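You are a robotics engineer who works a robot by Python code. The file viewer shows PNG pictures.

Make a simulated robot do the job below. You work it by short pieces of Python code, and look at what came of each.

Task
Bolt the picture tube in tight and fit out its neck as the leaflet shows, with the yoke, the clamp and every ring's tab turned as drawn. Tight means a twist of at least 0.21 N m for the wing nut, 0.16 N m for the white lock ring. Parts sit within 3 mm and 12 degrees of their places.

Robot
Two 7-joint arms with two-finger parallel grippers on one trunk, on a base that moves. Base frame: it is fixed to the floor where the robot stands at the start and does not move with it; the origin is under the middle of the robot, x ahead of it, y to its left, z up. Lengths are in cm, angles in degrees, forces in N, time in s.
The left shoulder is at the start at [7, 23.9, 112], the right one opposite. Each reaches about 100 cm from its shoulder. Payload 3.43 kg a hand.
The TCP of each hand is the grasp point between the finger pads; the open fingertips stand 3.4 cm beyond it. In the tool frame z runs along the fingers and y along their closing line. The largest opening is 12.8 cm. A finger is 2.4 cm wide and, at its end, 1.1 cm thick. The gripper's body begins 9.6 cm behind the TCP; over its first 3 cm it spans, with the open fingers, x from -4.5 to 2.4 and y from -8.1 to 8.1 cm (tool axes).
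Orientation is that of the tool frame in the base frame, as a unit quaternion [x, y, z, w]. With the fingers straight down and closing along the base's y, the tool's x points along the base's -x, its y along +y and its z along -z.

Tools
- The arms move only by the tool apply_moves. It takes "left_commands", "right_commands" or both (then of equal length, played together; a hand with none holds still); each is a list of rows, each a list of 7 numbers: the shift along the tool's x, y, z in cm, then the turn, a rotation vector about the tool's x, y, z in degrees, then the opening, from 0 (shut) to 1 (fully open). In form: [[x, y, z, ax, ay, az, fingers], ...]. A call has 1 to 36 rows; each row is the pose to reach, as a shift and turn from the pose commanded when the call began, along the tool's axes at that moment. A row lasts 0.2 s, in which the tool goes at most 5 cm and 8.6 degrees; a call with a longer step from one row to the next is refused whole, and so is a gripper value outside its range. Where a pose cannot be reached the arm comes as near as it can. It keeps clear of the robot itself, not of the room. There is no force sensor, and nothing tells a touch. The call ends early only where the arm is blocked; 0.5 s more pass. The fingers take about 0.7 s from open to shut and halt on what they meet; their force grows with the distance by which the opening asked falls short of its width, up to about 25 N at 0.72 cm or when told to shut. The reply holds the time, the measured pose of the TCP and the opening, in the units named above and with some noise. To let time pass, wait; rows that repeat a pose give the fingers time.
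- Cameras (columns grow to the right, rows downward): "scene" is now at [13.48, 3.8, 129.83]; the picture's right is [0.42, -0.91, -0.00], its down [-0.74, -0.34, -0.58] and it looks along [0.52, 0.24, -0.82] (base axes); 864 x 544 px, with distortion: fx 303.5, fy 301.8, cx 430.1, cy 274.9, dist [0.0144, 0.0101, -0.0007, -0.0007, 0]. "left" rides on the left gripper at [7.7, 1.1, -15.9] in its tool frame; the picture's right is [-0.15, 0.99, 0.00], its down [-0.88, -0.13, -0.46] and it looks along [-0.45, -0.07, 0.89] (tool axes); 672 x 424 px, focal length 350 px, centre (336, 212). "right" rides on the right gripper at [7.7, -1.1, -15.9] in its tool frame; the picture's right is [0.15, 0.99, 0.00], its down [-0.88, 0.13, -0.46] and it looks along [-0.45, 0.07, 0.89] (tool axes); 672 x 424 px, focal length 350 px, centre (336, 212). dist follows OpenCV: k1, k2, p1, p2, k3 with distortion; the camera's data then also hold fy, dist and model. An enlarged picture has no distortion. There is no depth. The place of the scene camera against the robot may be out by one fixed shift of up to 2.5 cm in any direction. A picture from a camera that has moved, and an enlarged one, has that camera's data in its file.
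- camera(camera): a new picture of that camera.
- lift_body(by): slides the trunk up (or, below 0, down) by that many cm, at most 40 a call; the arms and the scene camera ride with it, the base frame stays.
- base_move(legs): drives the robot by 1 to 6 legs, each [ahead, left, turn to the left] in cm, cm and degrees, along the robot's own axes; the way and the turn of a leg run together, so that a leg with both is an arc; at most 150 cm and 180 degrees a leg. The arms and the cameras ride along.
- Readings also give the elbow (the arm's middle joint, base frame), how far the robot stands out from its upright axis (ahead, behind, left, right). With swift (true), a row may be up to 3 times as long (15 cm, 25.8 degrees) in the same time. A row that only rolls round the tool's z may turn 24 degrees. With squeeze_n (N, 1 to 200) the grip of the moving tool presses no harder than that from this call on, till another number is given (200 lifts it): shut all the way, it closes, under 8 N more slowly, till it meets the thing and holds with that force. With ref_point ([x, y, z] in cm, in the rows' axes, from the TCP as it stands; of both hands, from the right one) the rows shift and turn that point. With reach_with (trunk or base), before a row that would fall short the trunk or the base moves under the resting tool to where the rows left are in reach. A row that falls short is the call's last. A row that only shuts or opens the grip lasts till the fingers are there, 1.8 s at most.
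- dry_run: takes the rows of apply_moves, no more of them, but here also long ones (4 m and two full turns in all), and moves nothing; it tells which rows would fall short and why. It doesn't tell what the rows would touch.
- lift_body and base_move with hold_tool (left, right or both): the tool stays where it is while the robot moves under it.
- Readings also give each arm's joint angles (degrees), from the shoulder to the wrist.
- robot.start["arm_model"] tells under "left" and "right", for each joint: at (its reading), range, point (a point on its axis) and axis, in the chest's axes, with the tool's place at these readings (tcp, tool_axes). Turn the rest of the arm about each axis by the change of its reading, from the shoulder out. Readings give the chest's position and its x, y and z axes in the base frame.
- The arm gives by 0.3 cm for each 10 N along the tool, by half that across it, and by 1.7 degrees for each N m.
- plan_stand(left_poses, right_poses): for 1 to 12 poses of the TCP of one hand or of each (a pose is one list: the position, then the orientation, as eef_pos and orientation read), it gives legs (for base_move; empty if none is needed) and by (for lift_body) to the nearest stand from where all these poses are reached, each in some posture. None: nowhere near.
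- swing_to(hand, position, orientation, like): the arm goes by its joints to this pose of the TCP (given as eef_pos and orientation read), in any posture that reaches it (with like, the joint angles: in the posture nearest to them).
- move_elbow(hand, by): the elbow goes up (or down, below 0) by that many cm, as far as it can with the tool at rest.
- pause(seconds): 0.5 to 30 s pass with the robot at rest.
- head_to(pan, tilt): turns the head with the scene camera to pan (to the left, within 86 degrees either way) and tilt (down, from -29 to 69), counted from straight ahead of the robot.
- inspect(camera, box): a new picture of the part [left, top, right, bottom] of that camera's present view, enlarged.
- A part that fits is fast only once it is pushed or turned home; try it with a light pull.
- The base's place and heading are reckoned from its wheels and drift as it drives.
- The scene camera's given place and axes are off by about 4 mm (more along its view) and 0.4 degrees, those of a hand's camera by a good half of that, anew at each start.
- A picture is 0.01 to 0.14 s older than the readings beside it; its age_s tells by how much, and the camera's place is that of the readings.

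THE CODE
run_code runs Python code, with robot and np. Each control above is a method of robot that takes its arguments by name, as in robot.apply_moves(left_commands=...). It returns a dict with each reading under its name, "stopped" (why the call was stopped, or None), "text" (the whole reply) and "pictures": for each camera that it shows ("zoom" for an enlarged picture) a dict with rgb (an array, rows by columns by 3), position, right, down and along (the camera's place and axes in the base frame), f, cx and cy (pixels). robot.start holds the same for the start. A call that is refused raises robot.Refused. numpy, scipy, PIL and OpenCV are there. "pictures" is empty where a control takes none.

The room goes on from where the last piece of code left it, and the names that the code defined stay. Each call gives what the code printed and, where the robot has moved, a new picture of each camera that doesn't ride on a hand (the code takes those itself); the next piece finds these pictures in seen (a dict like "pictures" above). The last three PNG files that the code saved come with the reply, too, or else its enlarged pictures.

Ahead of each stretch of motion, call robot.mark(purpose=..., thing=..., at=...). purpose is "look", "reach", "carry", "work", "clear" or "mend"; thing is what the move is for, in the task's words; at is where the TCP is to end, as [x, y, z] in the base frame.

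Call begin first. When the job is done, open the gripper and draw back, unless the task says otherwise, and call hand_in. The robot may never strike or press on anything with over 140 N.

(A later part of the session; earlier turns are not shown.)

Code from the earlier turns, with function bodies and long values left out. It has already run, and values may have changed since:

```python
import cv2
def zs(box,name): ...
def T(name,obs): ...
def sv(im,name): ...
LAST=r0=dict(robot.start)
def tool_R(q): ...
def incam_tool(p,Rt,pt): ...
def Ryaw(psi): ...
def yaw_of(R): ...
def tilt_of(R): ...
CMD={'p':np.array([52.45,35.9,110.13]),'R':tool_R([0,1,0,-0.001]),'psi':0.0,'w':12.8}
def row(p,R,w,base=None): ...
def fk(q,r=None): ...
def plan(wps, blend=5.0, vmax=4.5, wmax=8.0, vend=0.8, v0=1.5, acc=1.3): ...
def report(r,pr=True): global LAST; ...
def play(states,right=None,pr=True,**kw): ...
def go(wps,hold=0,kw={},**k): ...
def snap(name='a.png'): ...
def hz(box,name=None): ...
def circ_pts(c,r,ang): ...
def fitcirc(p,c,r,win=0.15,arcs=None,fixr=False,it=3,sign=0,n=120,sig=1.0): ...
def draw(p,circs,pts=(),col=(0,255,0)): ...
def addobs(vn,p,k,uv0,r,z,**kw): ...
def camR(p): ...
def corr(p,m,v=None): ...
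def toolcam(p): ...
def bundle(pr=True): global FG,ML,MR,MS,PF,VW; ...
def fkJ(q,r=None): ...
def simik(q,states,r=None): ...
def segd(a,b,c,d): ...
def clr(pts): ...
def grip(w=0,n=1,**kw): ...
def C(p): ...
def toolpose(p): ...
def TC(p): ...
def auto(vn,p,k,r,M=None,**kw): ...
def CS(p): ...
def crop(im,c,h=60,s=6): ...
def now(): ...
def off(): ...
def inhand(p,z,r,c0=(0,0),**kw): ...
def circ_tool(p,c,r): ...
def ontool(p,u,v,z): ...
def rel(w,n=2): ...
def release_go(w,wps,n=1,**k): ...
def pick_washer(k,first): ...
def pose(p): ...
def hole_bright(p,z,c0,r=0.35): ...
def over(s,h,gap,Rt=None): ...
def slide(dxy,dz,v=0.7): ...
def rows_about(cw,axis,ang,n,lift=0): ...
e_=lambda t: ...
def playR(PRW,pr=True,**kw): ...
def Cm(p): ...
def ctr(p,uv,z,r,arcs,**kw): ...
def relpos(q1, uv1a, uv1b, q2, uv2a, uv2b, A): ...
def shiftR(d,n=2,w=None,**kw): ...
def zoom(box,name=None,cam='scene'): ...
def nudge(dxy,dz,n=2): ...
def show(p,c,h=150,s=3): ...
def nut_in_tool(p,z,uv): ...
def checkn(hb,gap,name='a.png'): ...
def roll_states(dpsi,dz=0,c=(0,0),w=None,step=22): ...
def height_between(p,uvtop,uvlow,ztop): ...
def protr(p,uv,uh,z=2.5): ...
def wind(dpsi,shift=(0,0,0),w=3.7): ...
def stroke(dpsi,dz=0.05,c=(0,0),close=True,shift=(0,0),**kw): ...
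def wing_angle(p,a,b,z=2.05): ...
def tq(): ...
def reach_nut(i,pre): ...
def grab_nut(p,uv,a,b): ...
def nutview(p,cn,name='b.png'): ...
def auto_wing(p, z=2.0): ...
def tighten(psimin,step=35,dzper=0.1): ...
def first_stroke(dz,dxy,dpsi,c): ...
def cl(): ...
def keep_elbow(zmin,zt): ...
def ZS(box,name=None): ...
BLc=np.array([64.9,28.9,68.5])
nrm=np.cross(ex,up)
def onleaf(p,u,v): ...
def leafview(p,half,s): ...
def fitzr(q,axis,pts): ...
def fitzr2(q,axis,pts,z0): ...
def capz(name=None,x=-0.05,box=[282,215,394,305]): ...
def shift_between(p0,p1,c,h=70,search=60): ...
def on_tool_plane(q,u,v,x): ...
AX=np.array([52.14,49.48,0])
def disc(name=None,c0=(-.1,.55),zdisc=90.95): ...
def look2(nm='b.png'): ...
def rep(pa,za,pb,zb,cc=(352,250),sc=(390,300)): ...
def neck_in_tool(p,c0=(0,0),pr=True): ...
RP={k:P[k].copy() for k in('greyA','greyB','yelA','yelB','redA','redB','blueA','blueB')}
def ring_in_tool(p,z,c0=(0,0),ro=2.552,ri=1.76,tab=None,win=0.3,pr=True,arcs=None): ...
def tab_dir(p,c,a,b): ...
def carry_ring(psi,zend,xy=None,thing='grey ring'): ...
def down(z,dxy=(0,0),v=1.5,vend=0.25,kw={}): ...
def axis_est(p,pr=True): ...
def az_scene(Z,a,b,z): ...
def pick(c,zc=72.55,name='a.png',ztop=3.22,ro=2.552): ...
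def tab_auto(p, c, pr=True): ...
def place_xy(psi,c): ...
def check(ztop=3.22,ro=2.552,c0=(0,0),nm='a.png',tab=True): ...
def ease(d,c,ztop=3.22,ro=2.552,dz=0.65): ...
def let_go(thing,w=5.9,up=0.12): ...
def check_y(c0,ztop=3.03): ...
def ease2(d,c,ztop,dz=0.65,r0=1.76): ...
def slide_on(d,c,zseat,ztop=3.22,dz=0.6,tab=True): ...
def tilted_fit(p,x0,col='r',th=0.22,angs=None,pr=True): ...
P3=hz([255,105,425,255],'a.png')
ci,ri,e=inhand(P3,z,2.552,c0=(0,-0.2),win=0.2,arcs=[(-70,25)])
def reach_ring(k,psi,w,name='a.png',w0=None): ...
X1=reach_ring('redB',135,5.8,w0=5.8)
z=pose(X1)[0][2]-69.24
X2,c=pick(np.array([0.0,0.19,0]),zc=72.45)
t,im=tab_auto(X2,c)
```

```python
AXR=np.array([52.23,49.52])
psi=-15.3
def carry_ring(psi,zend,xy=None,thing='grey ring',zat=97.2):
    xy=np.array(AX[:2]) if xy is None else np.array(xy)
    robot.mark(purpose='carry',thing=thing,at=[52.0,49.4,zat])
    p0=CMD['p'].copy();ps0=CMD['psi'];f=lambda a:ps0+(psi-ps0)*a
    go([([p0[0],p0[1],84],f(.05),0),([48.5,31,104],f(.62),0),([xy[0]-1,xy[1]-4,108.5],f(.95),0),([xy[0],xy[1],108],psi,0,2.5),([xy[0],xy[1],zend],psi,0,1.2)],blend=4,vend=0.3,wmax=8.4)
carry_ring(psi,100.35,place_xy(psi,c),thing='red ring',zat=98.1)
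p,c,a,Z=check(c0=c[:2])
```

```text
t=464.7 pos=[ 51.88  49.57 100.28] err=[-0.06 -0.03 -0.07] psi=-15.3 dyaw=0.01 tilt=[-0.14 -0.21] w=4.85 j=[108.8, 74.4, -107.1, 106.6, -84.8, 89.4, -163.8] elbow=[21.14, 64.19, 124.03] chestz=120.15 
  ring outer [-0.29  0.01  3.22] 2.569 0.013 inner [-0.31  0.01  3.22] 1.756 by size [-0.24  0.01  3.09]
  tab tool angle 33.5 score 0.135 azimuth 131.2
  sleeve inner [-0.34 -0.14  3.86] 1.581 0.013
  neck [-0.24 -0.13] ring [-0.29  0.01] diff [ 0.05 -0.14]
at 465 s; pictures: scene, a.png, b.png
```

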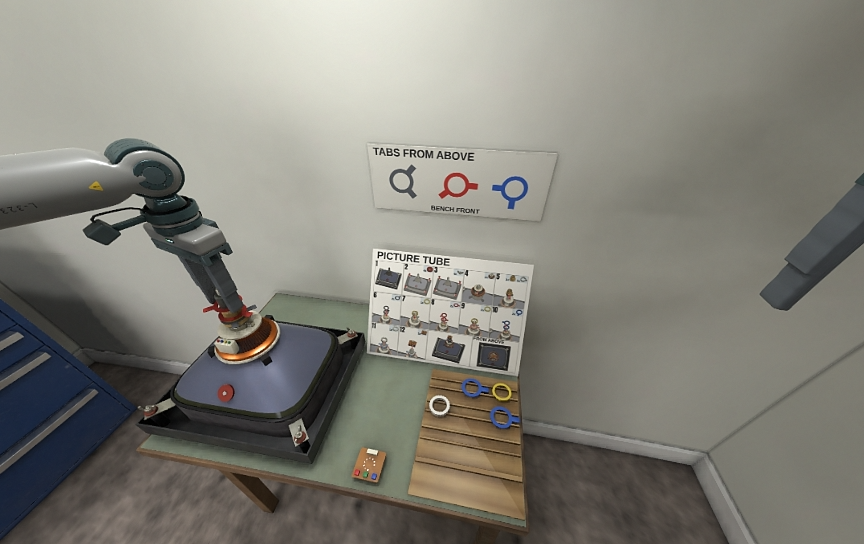

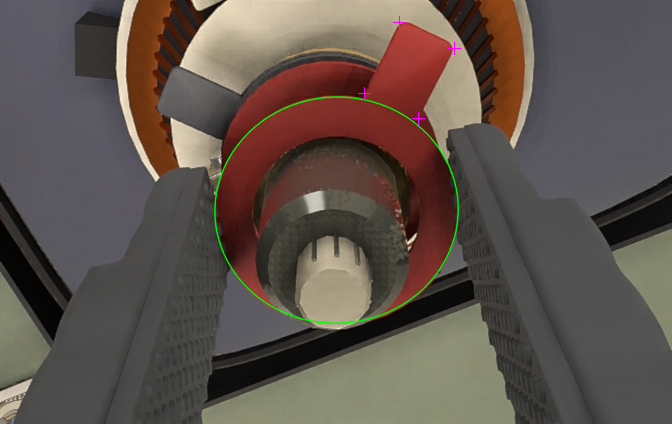

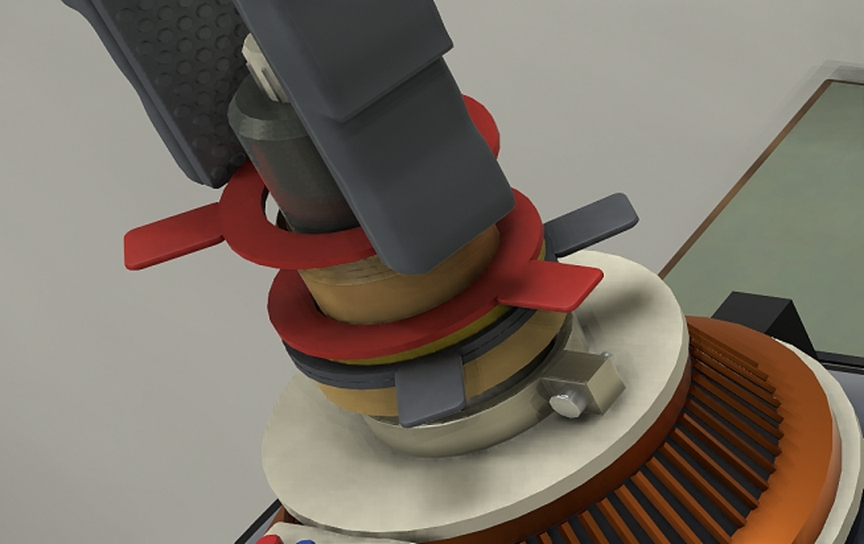

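```python
def to_step(d,zc=99.45):
    p0=CMD['p'].copy();dd=CMD['R']@[d[0],d[1],0];dz=p0[2]-zc
    play([np.r_[p0+dd*g+[0,0,-dz*f],CMD['psi'],CMD['w']] for g,f in [(1,0.05),(1,0.25),(1,0.65),(1,1)]])
def check2(c0,ztop=3.22,ro=2.552):
    p=hz([275,135,405,225]);p2=hz([270,160,410,290])
    s,_=axis_est(p2,pr=False);a=s[:2]+[0.03,-0.02];zt=pose(p)[0][2]-96.48
    ci,ri,e=inhand(p,zt,1.51,c0=a,win=0.06,arcs=[(-70,70)])
    co,r,e2=inhand(p,ztop,ro,c0=c0[:2],win=0.06,arcs=[(-70,70),(105,125),(235,255)])
    print('  neck',a,'sleeve inner',ci,round(ri,3),round(e,3),'ring outer',co,round(r,3),round(e2,3),'| neck-c0',a-c0[:2],'sleeve-c0',(ci-c0)[:2])
    sv(cv2.resize(p['rgb'],None,fx=1.6,fy=1.6,interpolation=cv2.INTER_CUBIC),'a.png');return p,a,ci,co,ZS([205,285,265,340],'b.png')
c=np.array([-0.305,0.01,3.22])
to_step([0.04,-0.125],99.45)
p,a,ci,co,Z=check2(c)
```

```text
t=465.9 pos=[51.72 49.42 99.38] err=[-0.15 -0.07 -0.07] psi=-15.3 dyaw=0.01 tilt=[-0.02 -0.11] w=4.85 j=[107.8, 74.6, -107.3, 107.1, -85.5, 88.4, -163.5] elbow=[21.1, 64.41, 123.88] chestz=120.15 
  neck [-0.35  0.02] sleeve inner [-0.4   0.05  2.92] 1.507 0.003 ring outer [-0.29  0.    3.22] 2.567 0.01 | neck-c0 [-0.05  0.01] sleeve-c0 [-0.1   0.04]
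at 466 s; pictures: scene, a.png, b.png
```

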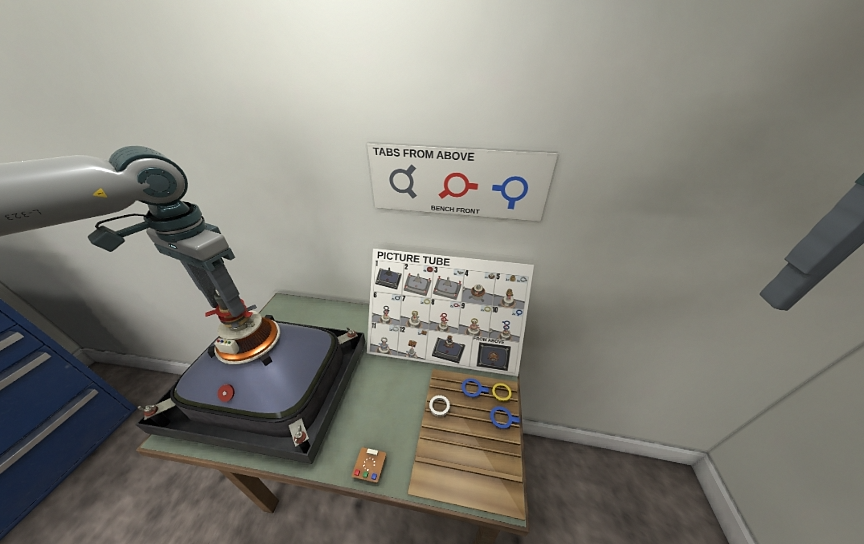

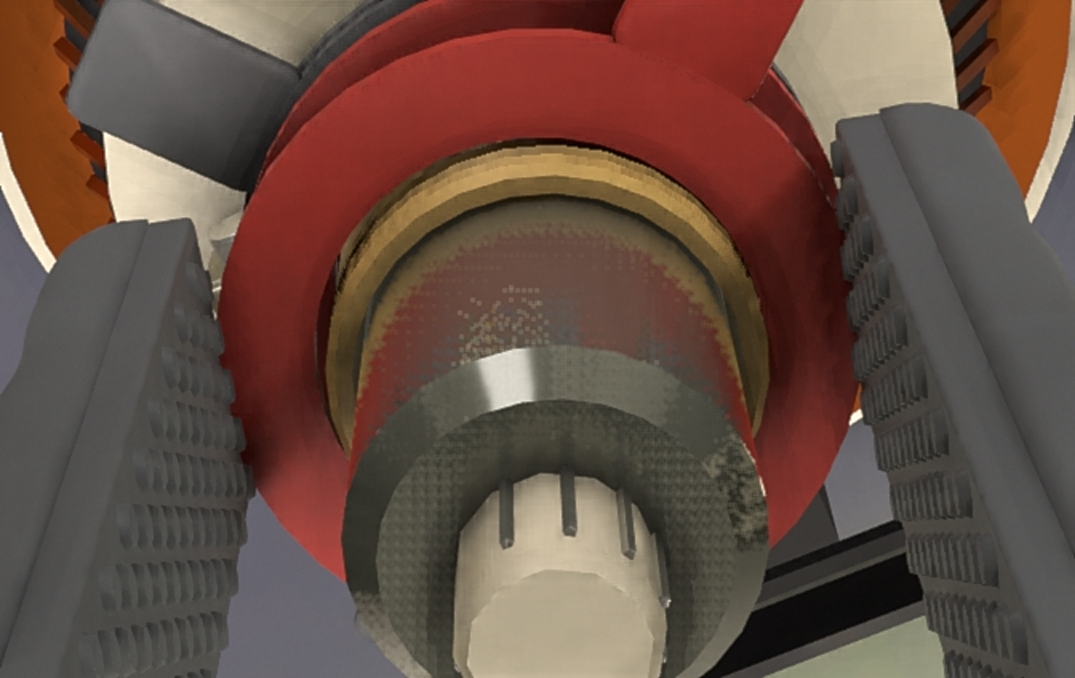

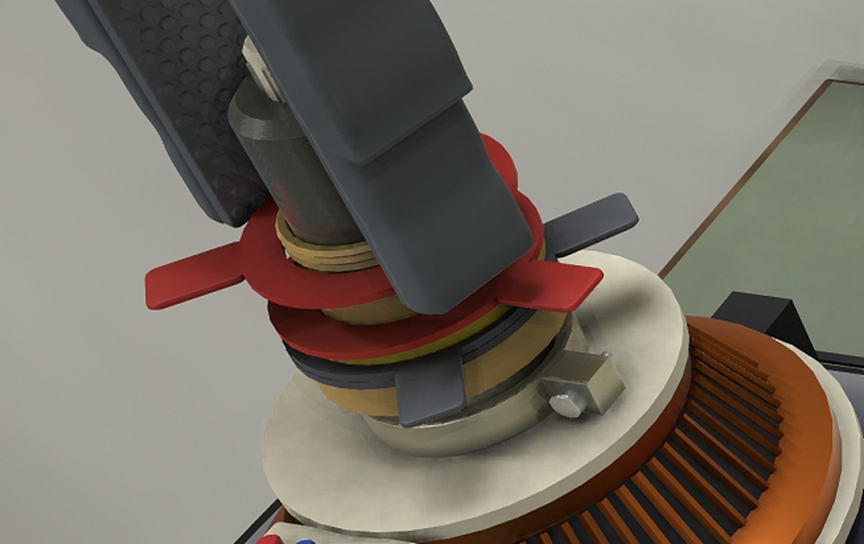

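```python
def past_step(d,c,co,zseat,ztop=3.22,ro=2.552,zc=98.95,tab=True):
    p0=CMD['p'].copy();dd=CMD['R']@[d[0],d[1],0];dz=p0[2]-zc
    play([np.r_[p0+dd+[0,0,-dz*f],CMD['psi'],CMD['w']] for f in [0.15,0.55,1]])
    p,a,ci,c2,Z=check2(c,ztop,ro)
    print('  ring moved',c2-co)
    ok=np.linalg.norm((c2-co)[:2])<0.03 and LAST['left_eef_pos'][2]-CMD['p'][2]<0.1
    if ok:
        down(zseat,v=0.8,vend=0.2);p=hz([255,105,425,255],'a.png')
        if tab: t,im=tab_auto(p,c2);sv(im,'a.png')
        Z=ZS([210,292,260,334],'b.png')
    else: print('NOT OK, stopped')
    return p,Z
p,Z=past_step([-0.055,0.02],c,co,98.15)
```

```text
t=466.6 pos=[51.69 49.41 99.09] err=[-0.24 -0.09  0.14] psi=-15.3 dyaw=0.01 tilt=[ 0.1  -0.13] w=4.85 j=[107.5, 74.5, -107.3, 107.2, -85.8, 88.0, -163.3] elbow=[21.06, 64.33, 123.62] chestz=120.16 
  neck [-0.28  0.1 ] sleeve inner [-0.36  0.12  2.75] 1.51 0.004 ring outer [-0.29  0.01  3.22] 2.558 0.008 | neck-c0 [0.03 0.09] sleeve-c0 [-0.05  0.11]
  ring moved [-0.  0.  0.]
NOT OK, stopped
at 467 s; pictures: scene, a.png, b.png
```

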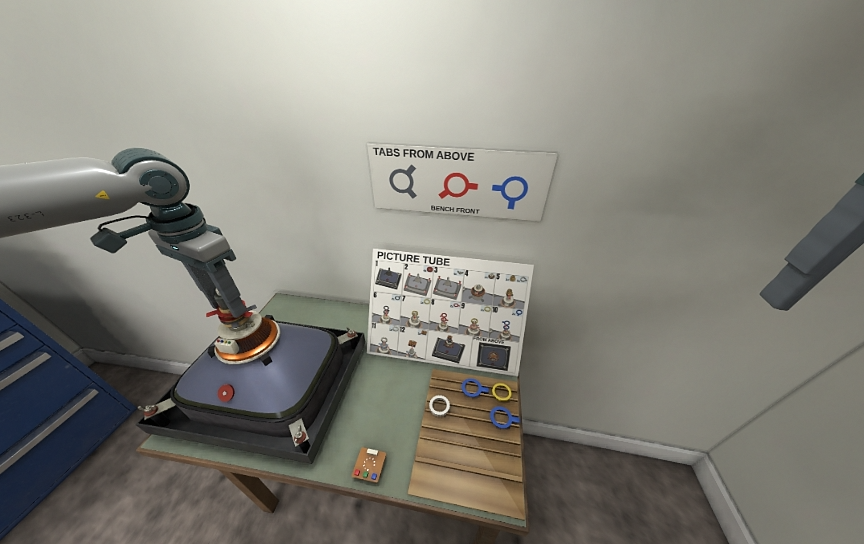

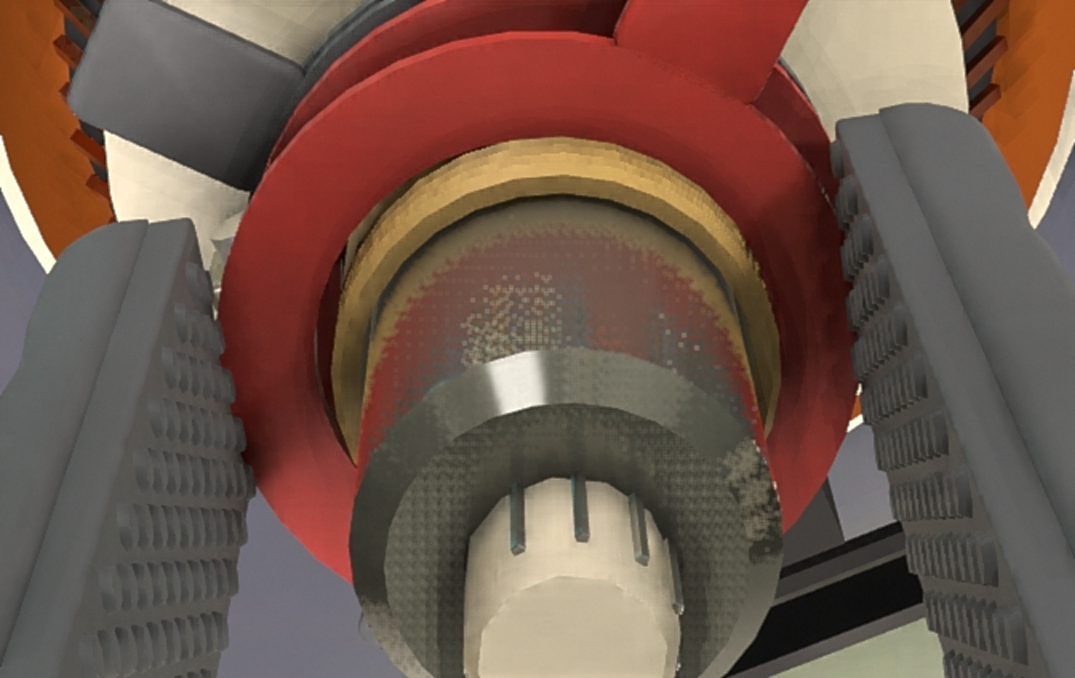

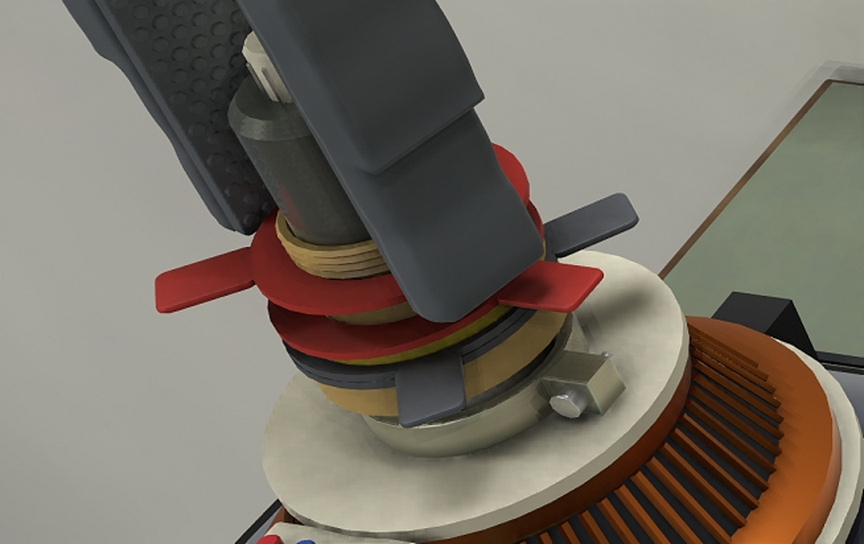

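```python
p0=CMD['p'].copy();dd=CMD['R']@[0,1,0]
play([np.r_[p0+dd*0.05+[0,0,0.06],CMD['psi'],0],np.r_[p0+dd*0.10+[0,0,0.04],CMD['psi'],0]])
p,a,ci,c2,Z=check2(c)
```

```text
t=467.1 pos=[51.69 49.34 98.97] err=[-0.26 -0.25 -0.02] psi=-15.3 dyaw=0.01 tilt=[-0.02 -0.11] w=4.8 j=[107.4, 74.5, -107.3, 107.2, -85.8, 88.0, -163.4] elbow=[21.06, 64.33, 123.62] chestz=120.15 
  neck [-0.32  0.09] sleeve inner [-0.39  0.12  2.66] 1.519 0.003 ring outer [-0.37 -0.01  3.22] 2.556 0.012 | neck-c0 [-0.01  0.08] sleeve-c0 [-0.09  0.11]
at 467 s; pictures: scene, a.png, b.png
```

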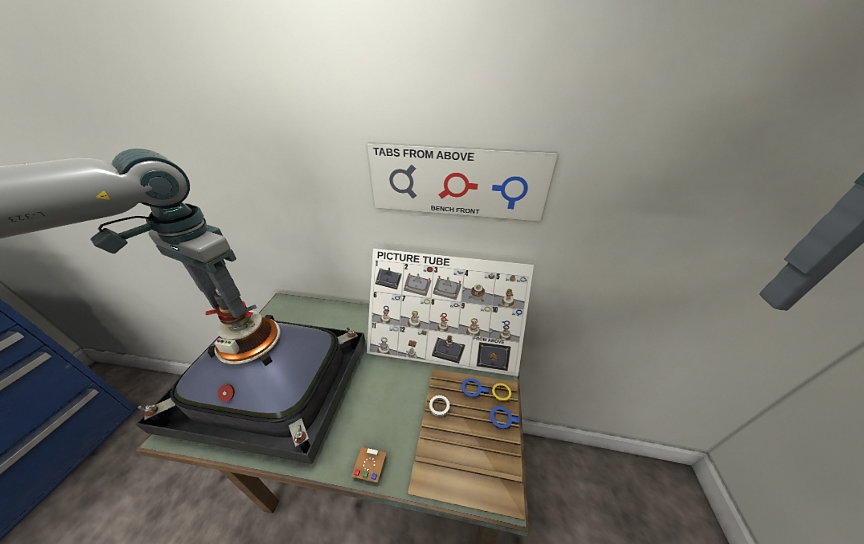

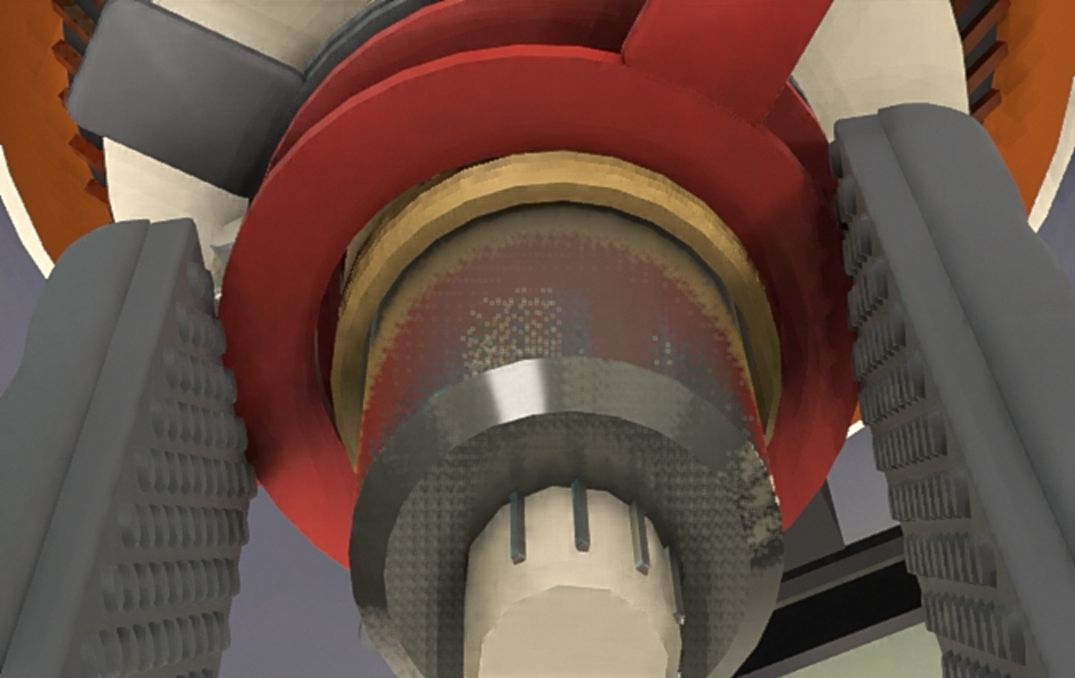

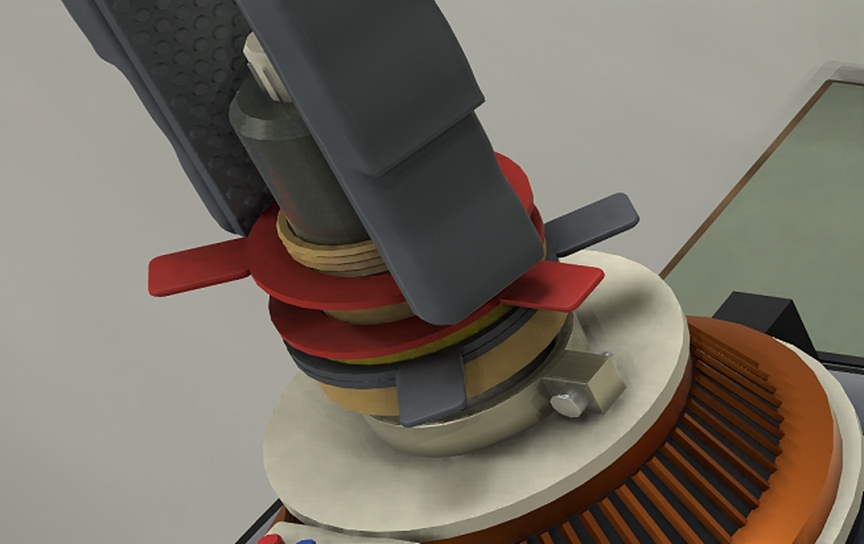

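```python
p0=CMD['p'].copy();dd=CMD['R']@[0.04,0.13,0]
play([np.r_[p0+dd*0.5+[0,0,0.04],CMD['psi'],0],np.r_[p0+dd+[0,0,0.04],CMD['psi'],0]])
p,a,ci,c2,Z=check2(c)
```

```text
t=467.7 pos=[51.71 49.57 98.94] err=[-0.24 -0.16 -0.09] psi=-15.3 dyaw=0.01 tilt=[-0.02 -0.11] w=4.8 j=[107.3, 74.7, -107.3, 107.0, -85.7, 87.9, -163.8] elbow=[21.04, 64.33, 123.77] chestz=120.15 
  neck [-0.37 -0.09] sleeve inner [-0.41 -0.07  2.51] 1.511 0.003 ring outer [-0.31  0.04  3.22] 2.54 0.029 | neck-c0 [-0.06 -0.1 ] sleeve-c0 [-0.11 -0.08]
at 468 s; pictures: scene, a.png, b.png
```

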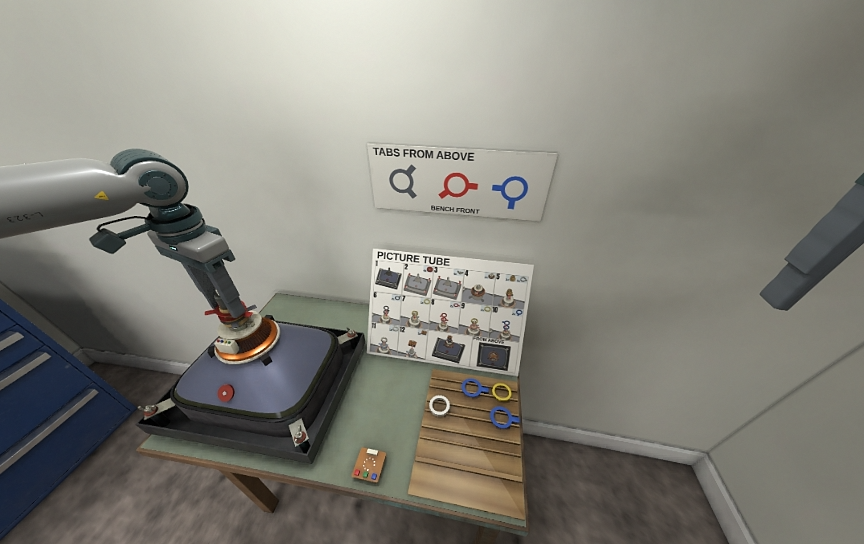

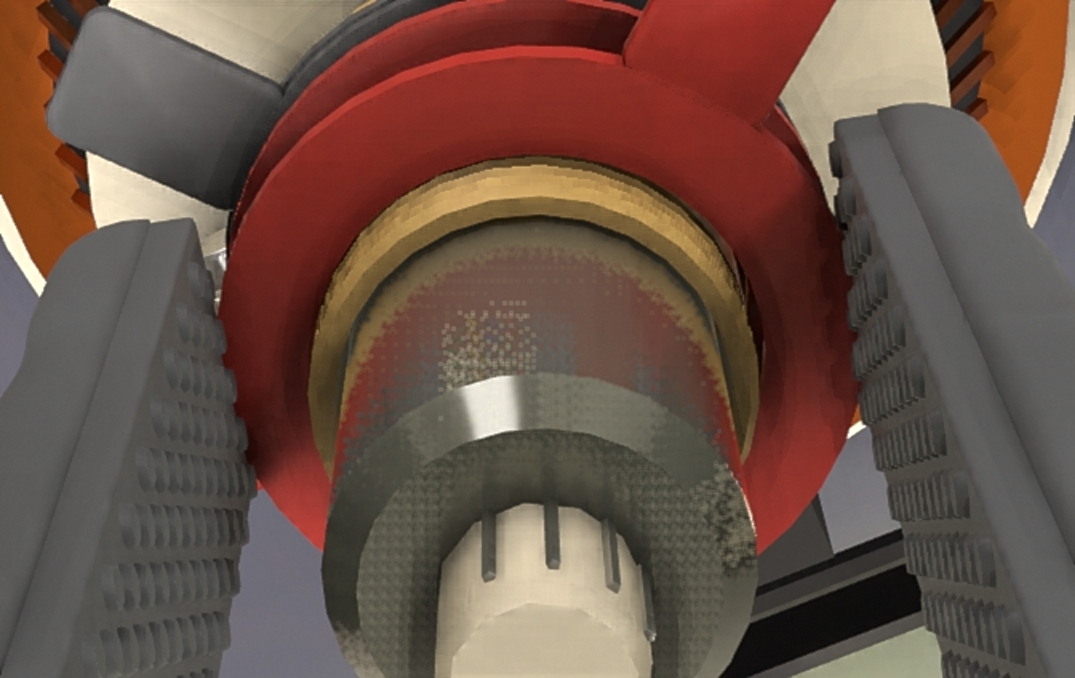

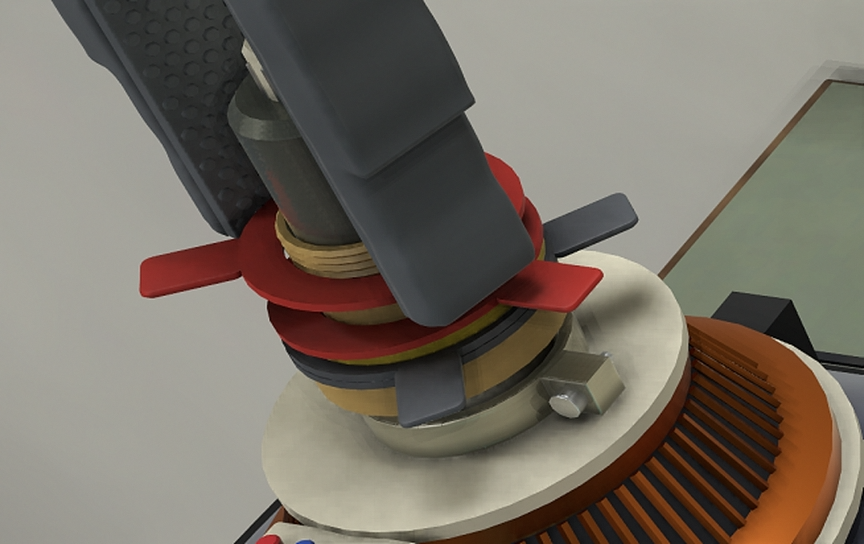

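```python
x,im=tilted_fit(hz([270,120,410,240]),[-0.35,0,3.2,5,0])
nudge([0.01,-0.04],0.35,2)
p,a,ci,c2,Z=check2(c)
x,im=tilted_fit(hz([270,120,410,240]),[-0.35,0,3.2,5,0])
```

```text
fit [-0.34 -0.    3.18  6.65 -2.65] 0.011842092483404953 51
t=468.6 pos=[51.82 49.63 98.57] err=[-0.11 -0.06 -0.11] psi=-15.3 dyaw=0.01 tilt=[-0.02 -0.11] w=4.8 j=[106.9, 74.7, -107.3, 106.9, -86.0, 87.6, -163.8] elbow=[21.24, 64.47, 123.37] chestz=120.15 
  neck [-0.36 -0.12] sleeve inner [-0.37 -0.08  2.15] 1.506 0.003 ring outer [-0.4  -0.03  3.22] 2.568 0.011 | neck-c0 [-0.05 -0.13] sleeve-c0 [-0.06 -0.09]
  fit [-0.22 -0.    2.92  9.08 -3.14] 0.008547908330702736 52
at 469 s; pictures: scene, a.png, b.png
```

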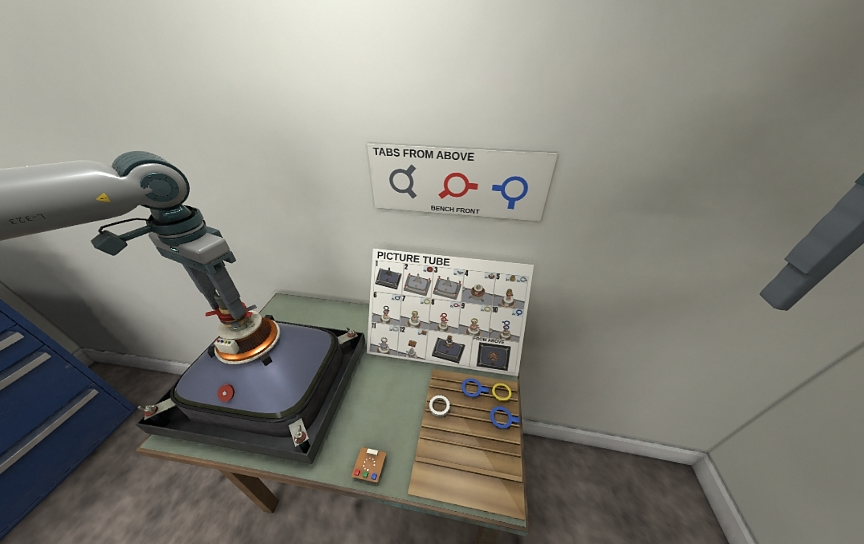

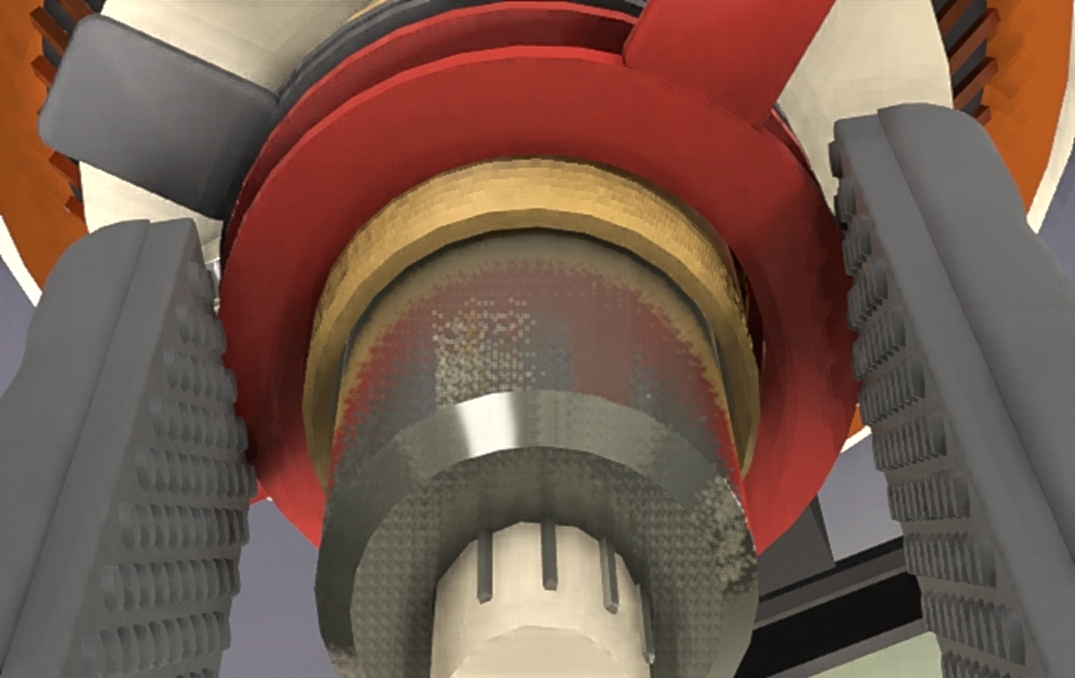

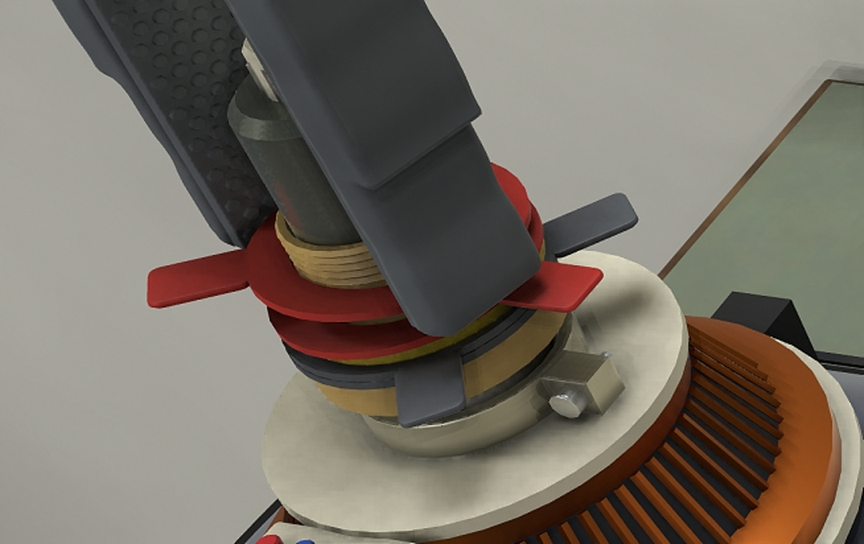

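```python
nudge([0.0,-0.04],0.45,3)
Z=ZS([205,285,265,340],'c.png')
robot.mark(purpose='clear',thing='red ring',at=[52,49.4,108.3])
grip(5.9,1)
p=hz([255,105,425,255]);z=pose(p)[0][2]-94.82
c2,r,e=inhand(p,z,2.552,c0=(-0.35,-0.05),win=0.1,arcs=[(-70,20),(50,70),(110,130),(230,250)]);print(c2,r,e)
t,im=tab_auto(p,c2);sv(im,'a.png')
Z=ZS([205,285,265,340],'b.png')
```

```text
t=469.5 pos=[51.7  49.62 98.13] err=[-0.22 -0.04 -0.1 ] psi=-15.3 dyaw=0.01 tilt=[-0.02 -0.11] w=4.8 j=[106.5, 74.7, -107.4, 107.0, -86.2, 87.1, -163.7] elbow=[20.87, 64.26, 123.23] chestz=120.15 
t=470.4 pos=[51.73 49.59 98.11] err=[-0.19 -0.07 -0.12] psi=-15.3 dyaw=0.01 tilt=[-0.03 -0.23] w=5.91 j=[106.4, 74.6, -107.4, 106.9, -86.2, 87.1, -163.7] elbow=[20.81, 64.19, 123.14] chestz=120.15 
[-0.19  0.02  3.37] 2.5806204912626334 0.0049688130671969866
  tab tool angle 35.5 score 0.16 azimuth 129.2
at 470 s; pictures: scene, c.png, a.png, b.png
```

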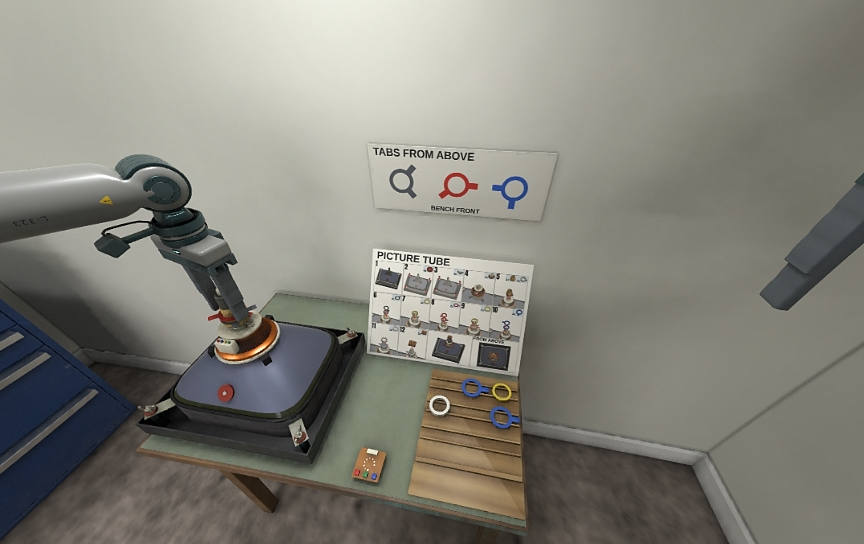

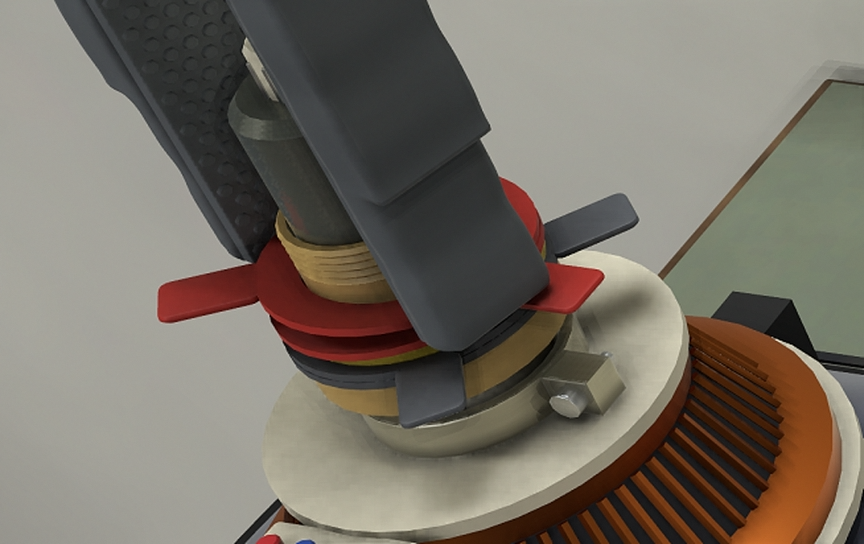

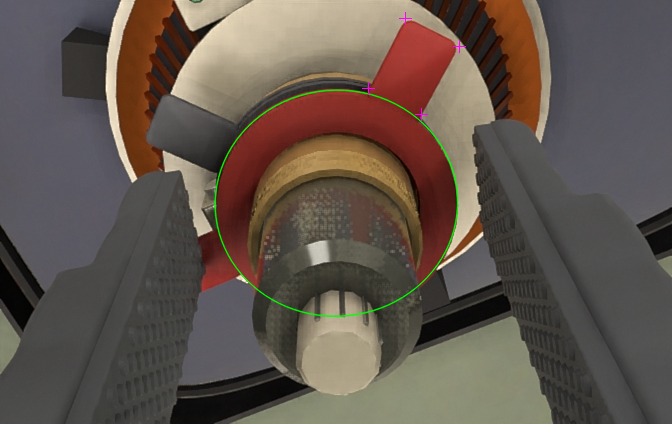

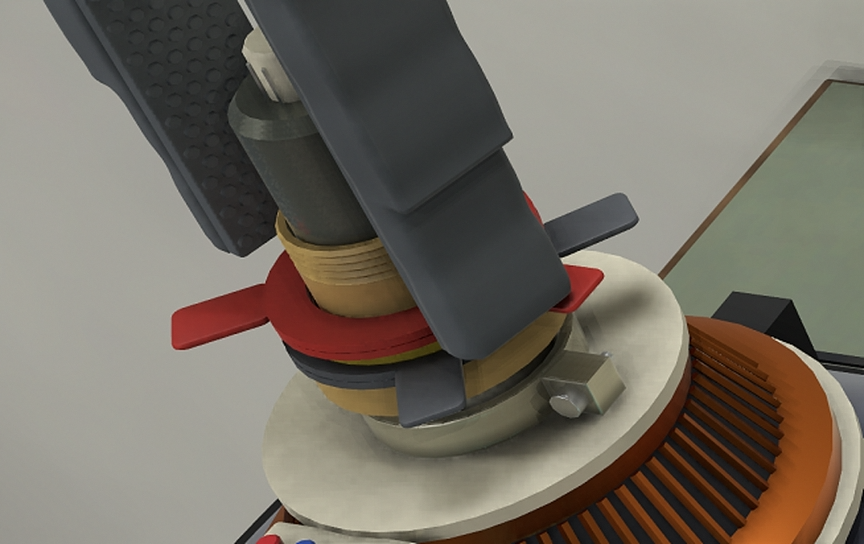

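```python
X1=reach_ring('yelB',45,5.5)
z=pose(X1)[0][2]-69.43
ci,ri,e=inhand(X1,z,1.76,c0=(0,0),win=0.3,arcs=[(-85,85)]);print(ci,ri,e)
co,ro,e=inhand(X1,z,2.35,c0=ci[:2],win=0.08,arcs=[(110,250)]);print(co,ro,e)
sv(draw(TC(X1),[(ci,ri),(co,ro)]),'a.png')
```

```text
t=475.8 pos=[59.33 -8.5  73.86] err=[-0.01  0.07 -0.04] psi=45.0 dyaw=-0.08 tilt=[-0.15  0.06] w=5.55 j=[79.0, 0.0, -111.0, 74.0, -95.5, 66.9, -57.9] elbow=[48.89, 20.83, 111.2] chestz=120.37 
[ 0.03 -0.02  4.44] 1.758013515201214 0.0033854440240217443
[ 0.01 -0.02  4.44] 2.3481809107166605 0.0031484046911320895
at 476 s; pictures: scene, a.png
```

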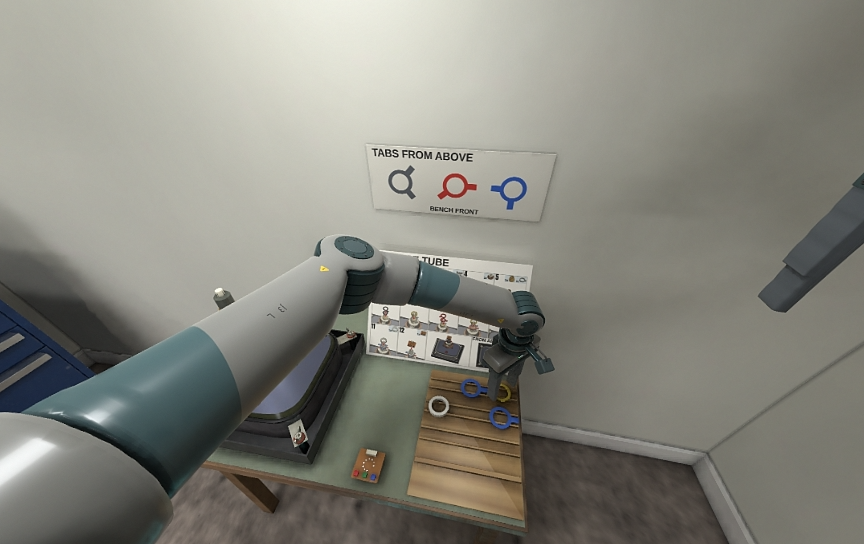

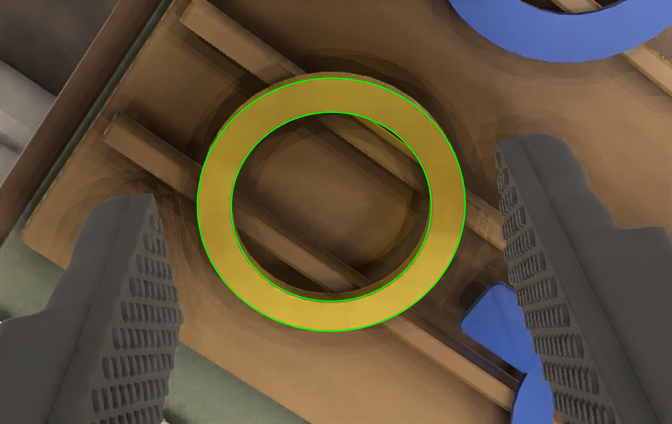

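```python
X2,c=pick(np.array([0.02,-0.02,0]),zc=72.45,ztop=3.03,ro=2.35)
ci,ri,e=inhand(X2,3.03,1.76,c0=c[:2],win=0.1,arcs=[(-85,85)]);print(ci,ri,e)
co,ro,e=inhand(X2,3.03,2.35,c0=ci[:2],win=0.08,arcs=[(110,250)]);print(co,ro,e)
sv(draw(TC(X2),[(ci,ri),(co,ro)]),'a.png')
```

```text
t=476.6 pos=[59.32 -8.78 72.53] err=[-0.02 -0.18  0.08] psi=45.0 dyaw=-0.08 tilt=[-0.21 -0.09] w=5.57 j=[77.8, -0.5, -111.4, 72.4, -96.0, 66.1, -58.6] elbow=[48.63, 20.49, 109.97] chestz=120.38 
t=477.8 pos=[59.3  -8.79 72.53] err=[-0.04 -0.19  0.08] psi=45.0 dyaw=-0.08 tilt=[-0.11 -0.04] w=4.58 j=[77.8, -0.5, -111.4, 72.4, -96.1, 66.1, -58.5] elbow=[48.63, 20.49, 109.97] chestz=120.37 
  ring outer [0.05 0.02 3.03] 2.386 0.011 inner [0.   0.01 3.03] 1.757 by size [0.17 0.03 2.74]
[0.01 0.01 3.03] 1.754544509885964 0.003964781581747401
[-0.01  0.01  3.03] 2.3333663716764654 0.0022421220087562865
at 478 s; pictures: scene, a.png
```

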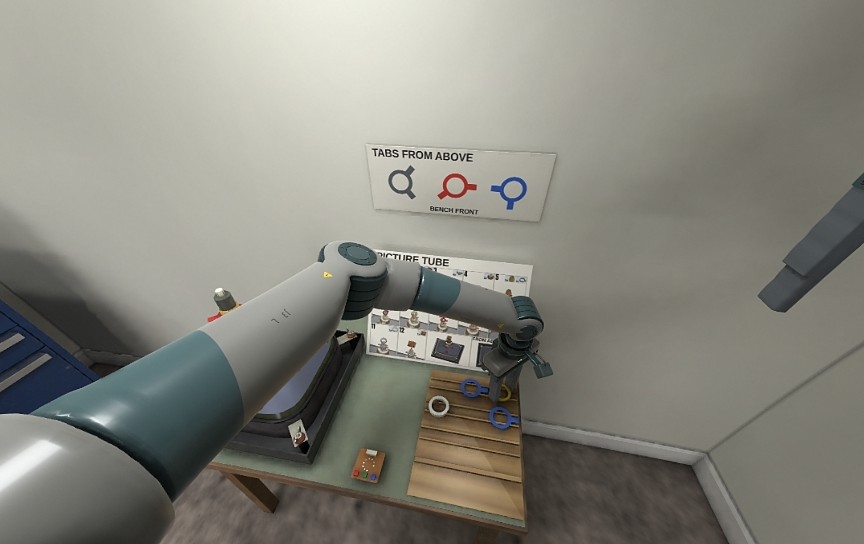

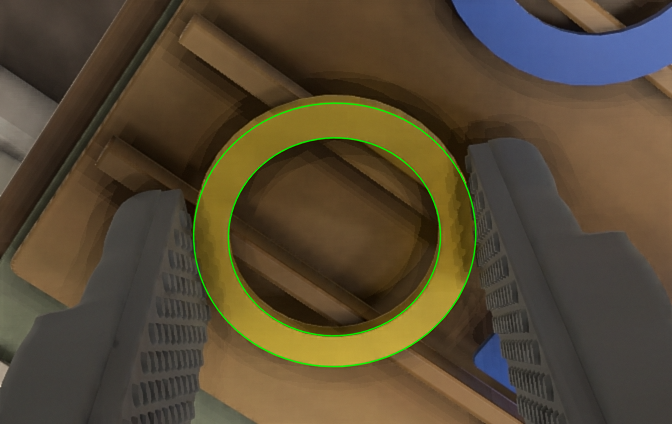

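```python
AXR=np.array([52.2,49.5])
c=np.array([0.0,0.01,3.03])
carry_ring(90,100.35,place_xy(90,c),thing='yellow ring',zat=98.3)
p,ci,a,Z=check_y(c)
```

```text
t=483.8 pos=[ 52.03  49.47 100.22] err=[-0.18 -0.03 -0.13] psi=90.0 dyaw=0.00 tilt=[0. 0.] w=4.59 j=[108.6, 74.1, -107.3, 106.4, -85.1, 89.0, -58.4] elbow=[21.4, 64.49, 124.15] chestz=120.46 
  hole [-0.02  0.02  3.03] 1.779 0.011
  sleeve inner [0.   0.04 3.8 ] 1.514 0.004
  neck [0.04 0.02] diff [0.06 0.01]
at 484 s; pictures: scene, a.png, b.png
```

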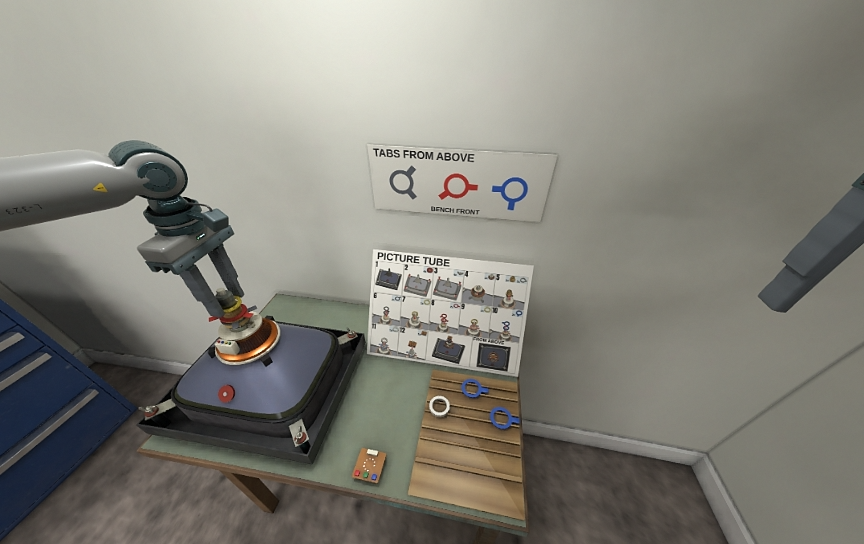

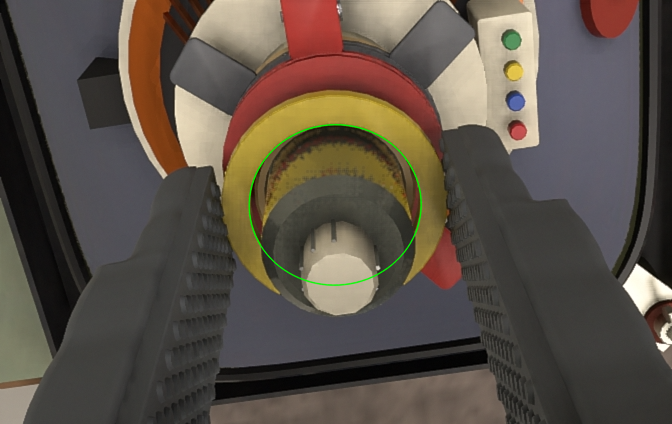

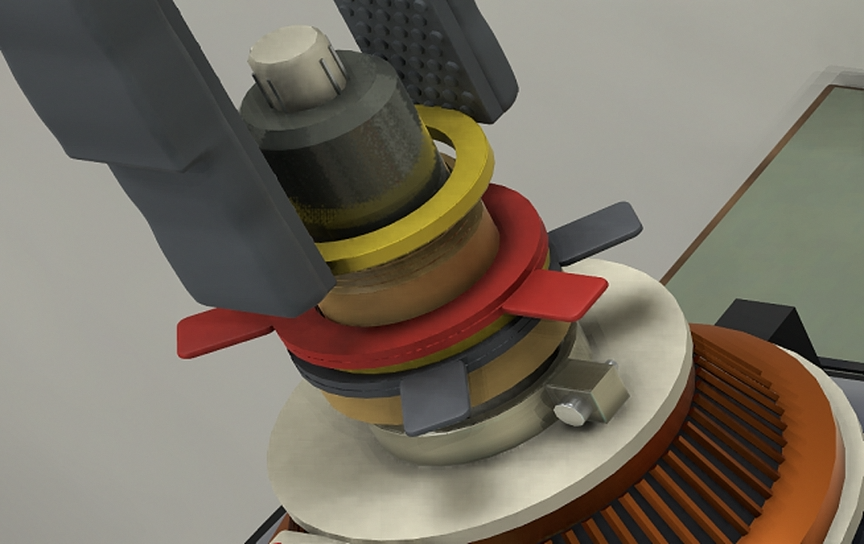

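```python
def past_step(d,c,co,zseat,ztop=3.22,ro=2.552,zc=98.98,tab=True,base=-0.13):
    p0=CMD['p'].copy();dd=CMD['R']@[d[0],d[1],0];dz=p0[2]-zc
    fs=[0.15,0.55,1] if dz<0.7 else [0.12,0.4,0.7,0.9,1]
    play([np.r_[p0+dd+[0,0,-dz*f],CMD['psi'],CMD['w']] for f in fs])
    p,a,ci,c2,Z=check2(c,ztop,ro);ez=pose(p)[0][2]-CMD['p'][2]
    print('  ring moved',c2-co,'z err',ez)
    ok=np.linalg.norm((c2-co)[:2])<0.035 and ez<base+0.12
    if ok and zseat:
        down(zseat,v=0.8,vend=0.2);p=hz([255,105,425,255],'a.png')
        if tab: t,im=tab_auto(p,c2);sv(im,'a.png')
        Z=ZS([205,285,265,340],'b.png')
    else: print('stopped; ok =',ok)
    return p,Z
p,a,ci,co,Z=check2(c,3.03,2.35)
p,Z=past_step([0.015,0.01],c,co,98.35,3.03,2.35,tab=False)
```

```text
neck [0.03 0.02] sleeve inner [0.   0.04 3.8 ] 1.512 0.003 ring outer [0.01 0.01 3.03] 2.344 0.006 | neck-c0 [0.03 0.01] sleeve-c0 [0.   0.03]
t=485.2 pos=[52.07 49.43 98.82] err=[-0.13 -0.05 -0.16] psi=90.0 dyaw=0.00 tilt=[0. 0.] w=4.58 j=[107.1, 74.2, -107.7, 106.7, -86.0, 87.5, -58.2] elbow=[21.18, 64.64, 124.02] chestz=120.46 
  neck [-0.03 -0.02] sleeve inner [-0.06 -0.    2.36] 1.512 0.003 ring outer [0.04 0.02 3.03] 2.363 0.015 | neck-c0 [-0.03 -0.03] sleeve-c0 [-0.06 -0.01]
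  ring moved [0.03 0.02 0.  ] z err -0.14185037281232837
stopped; ok = False
at 485 s; pictures: scene, a.png, b.png
```

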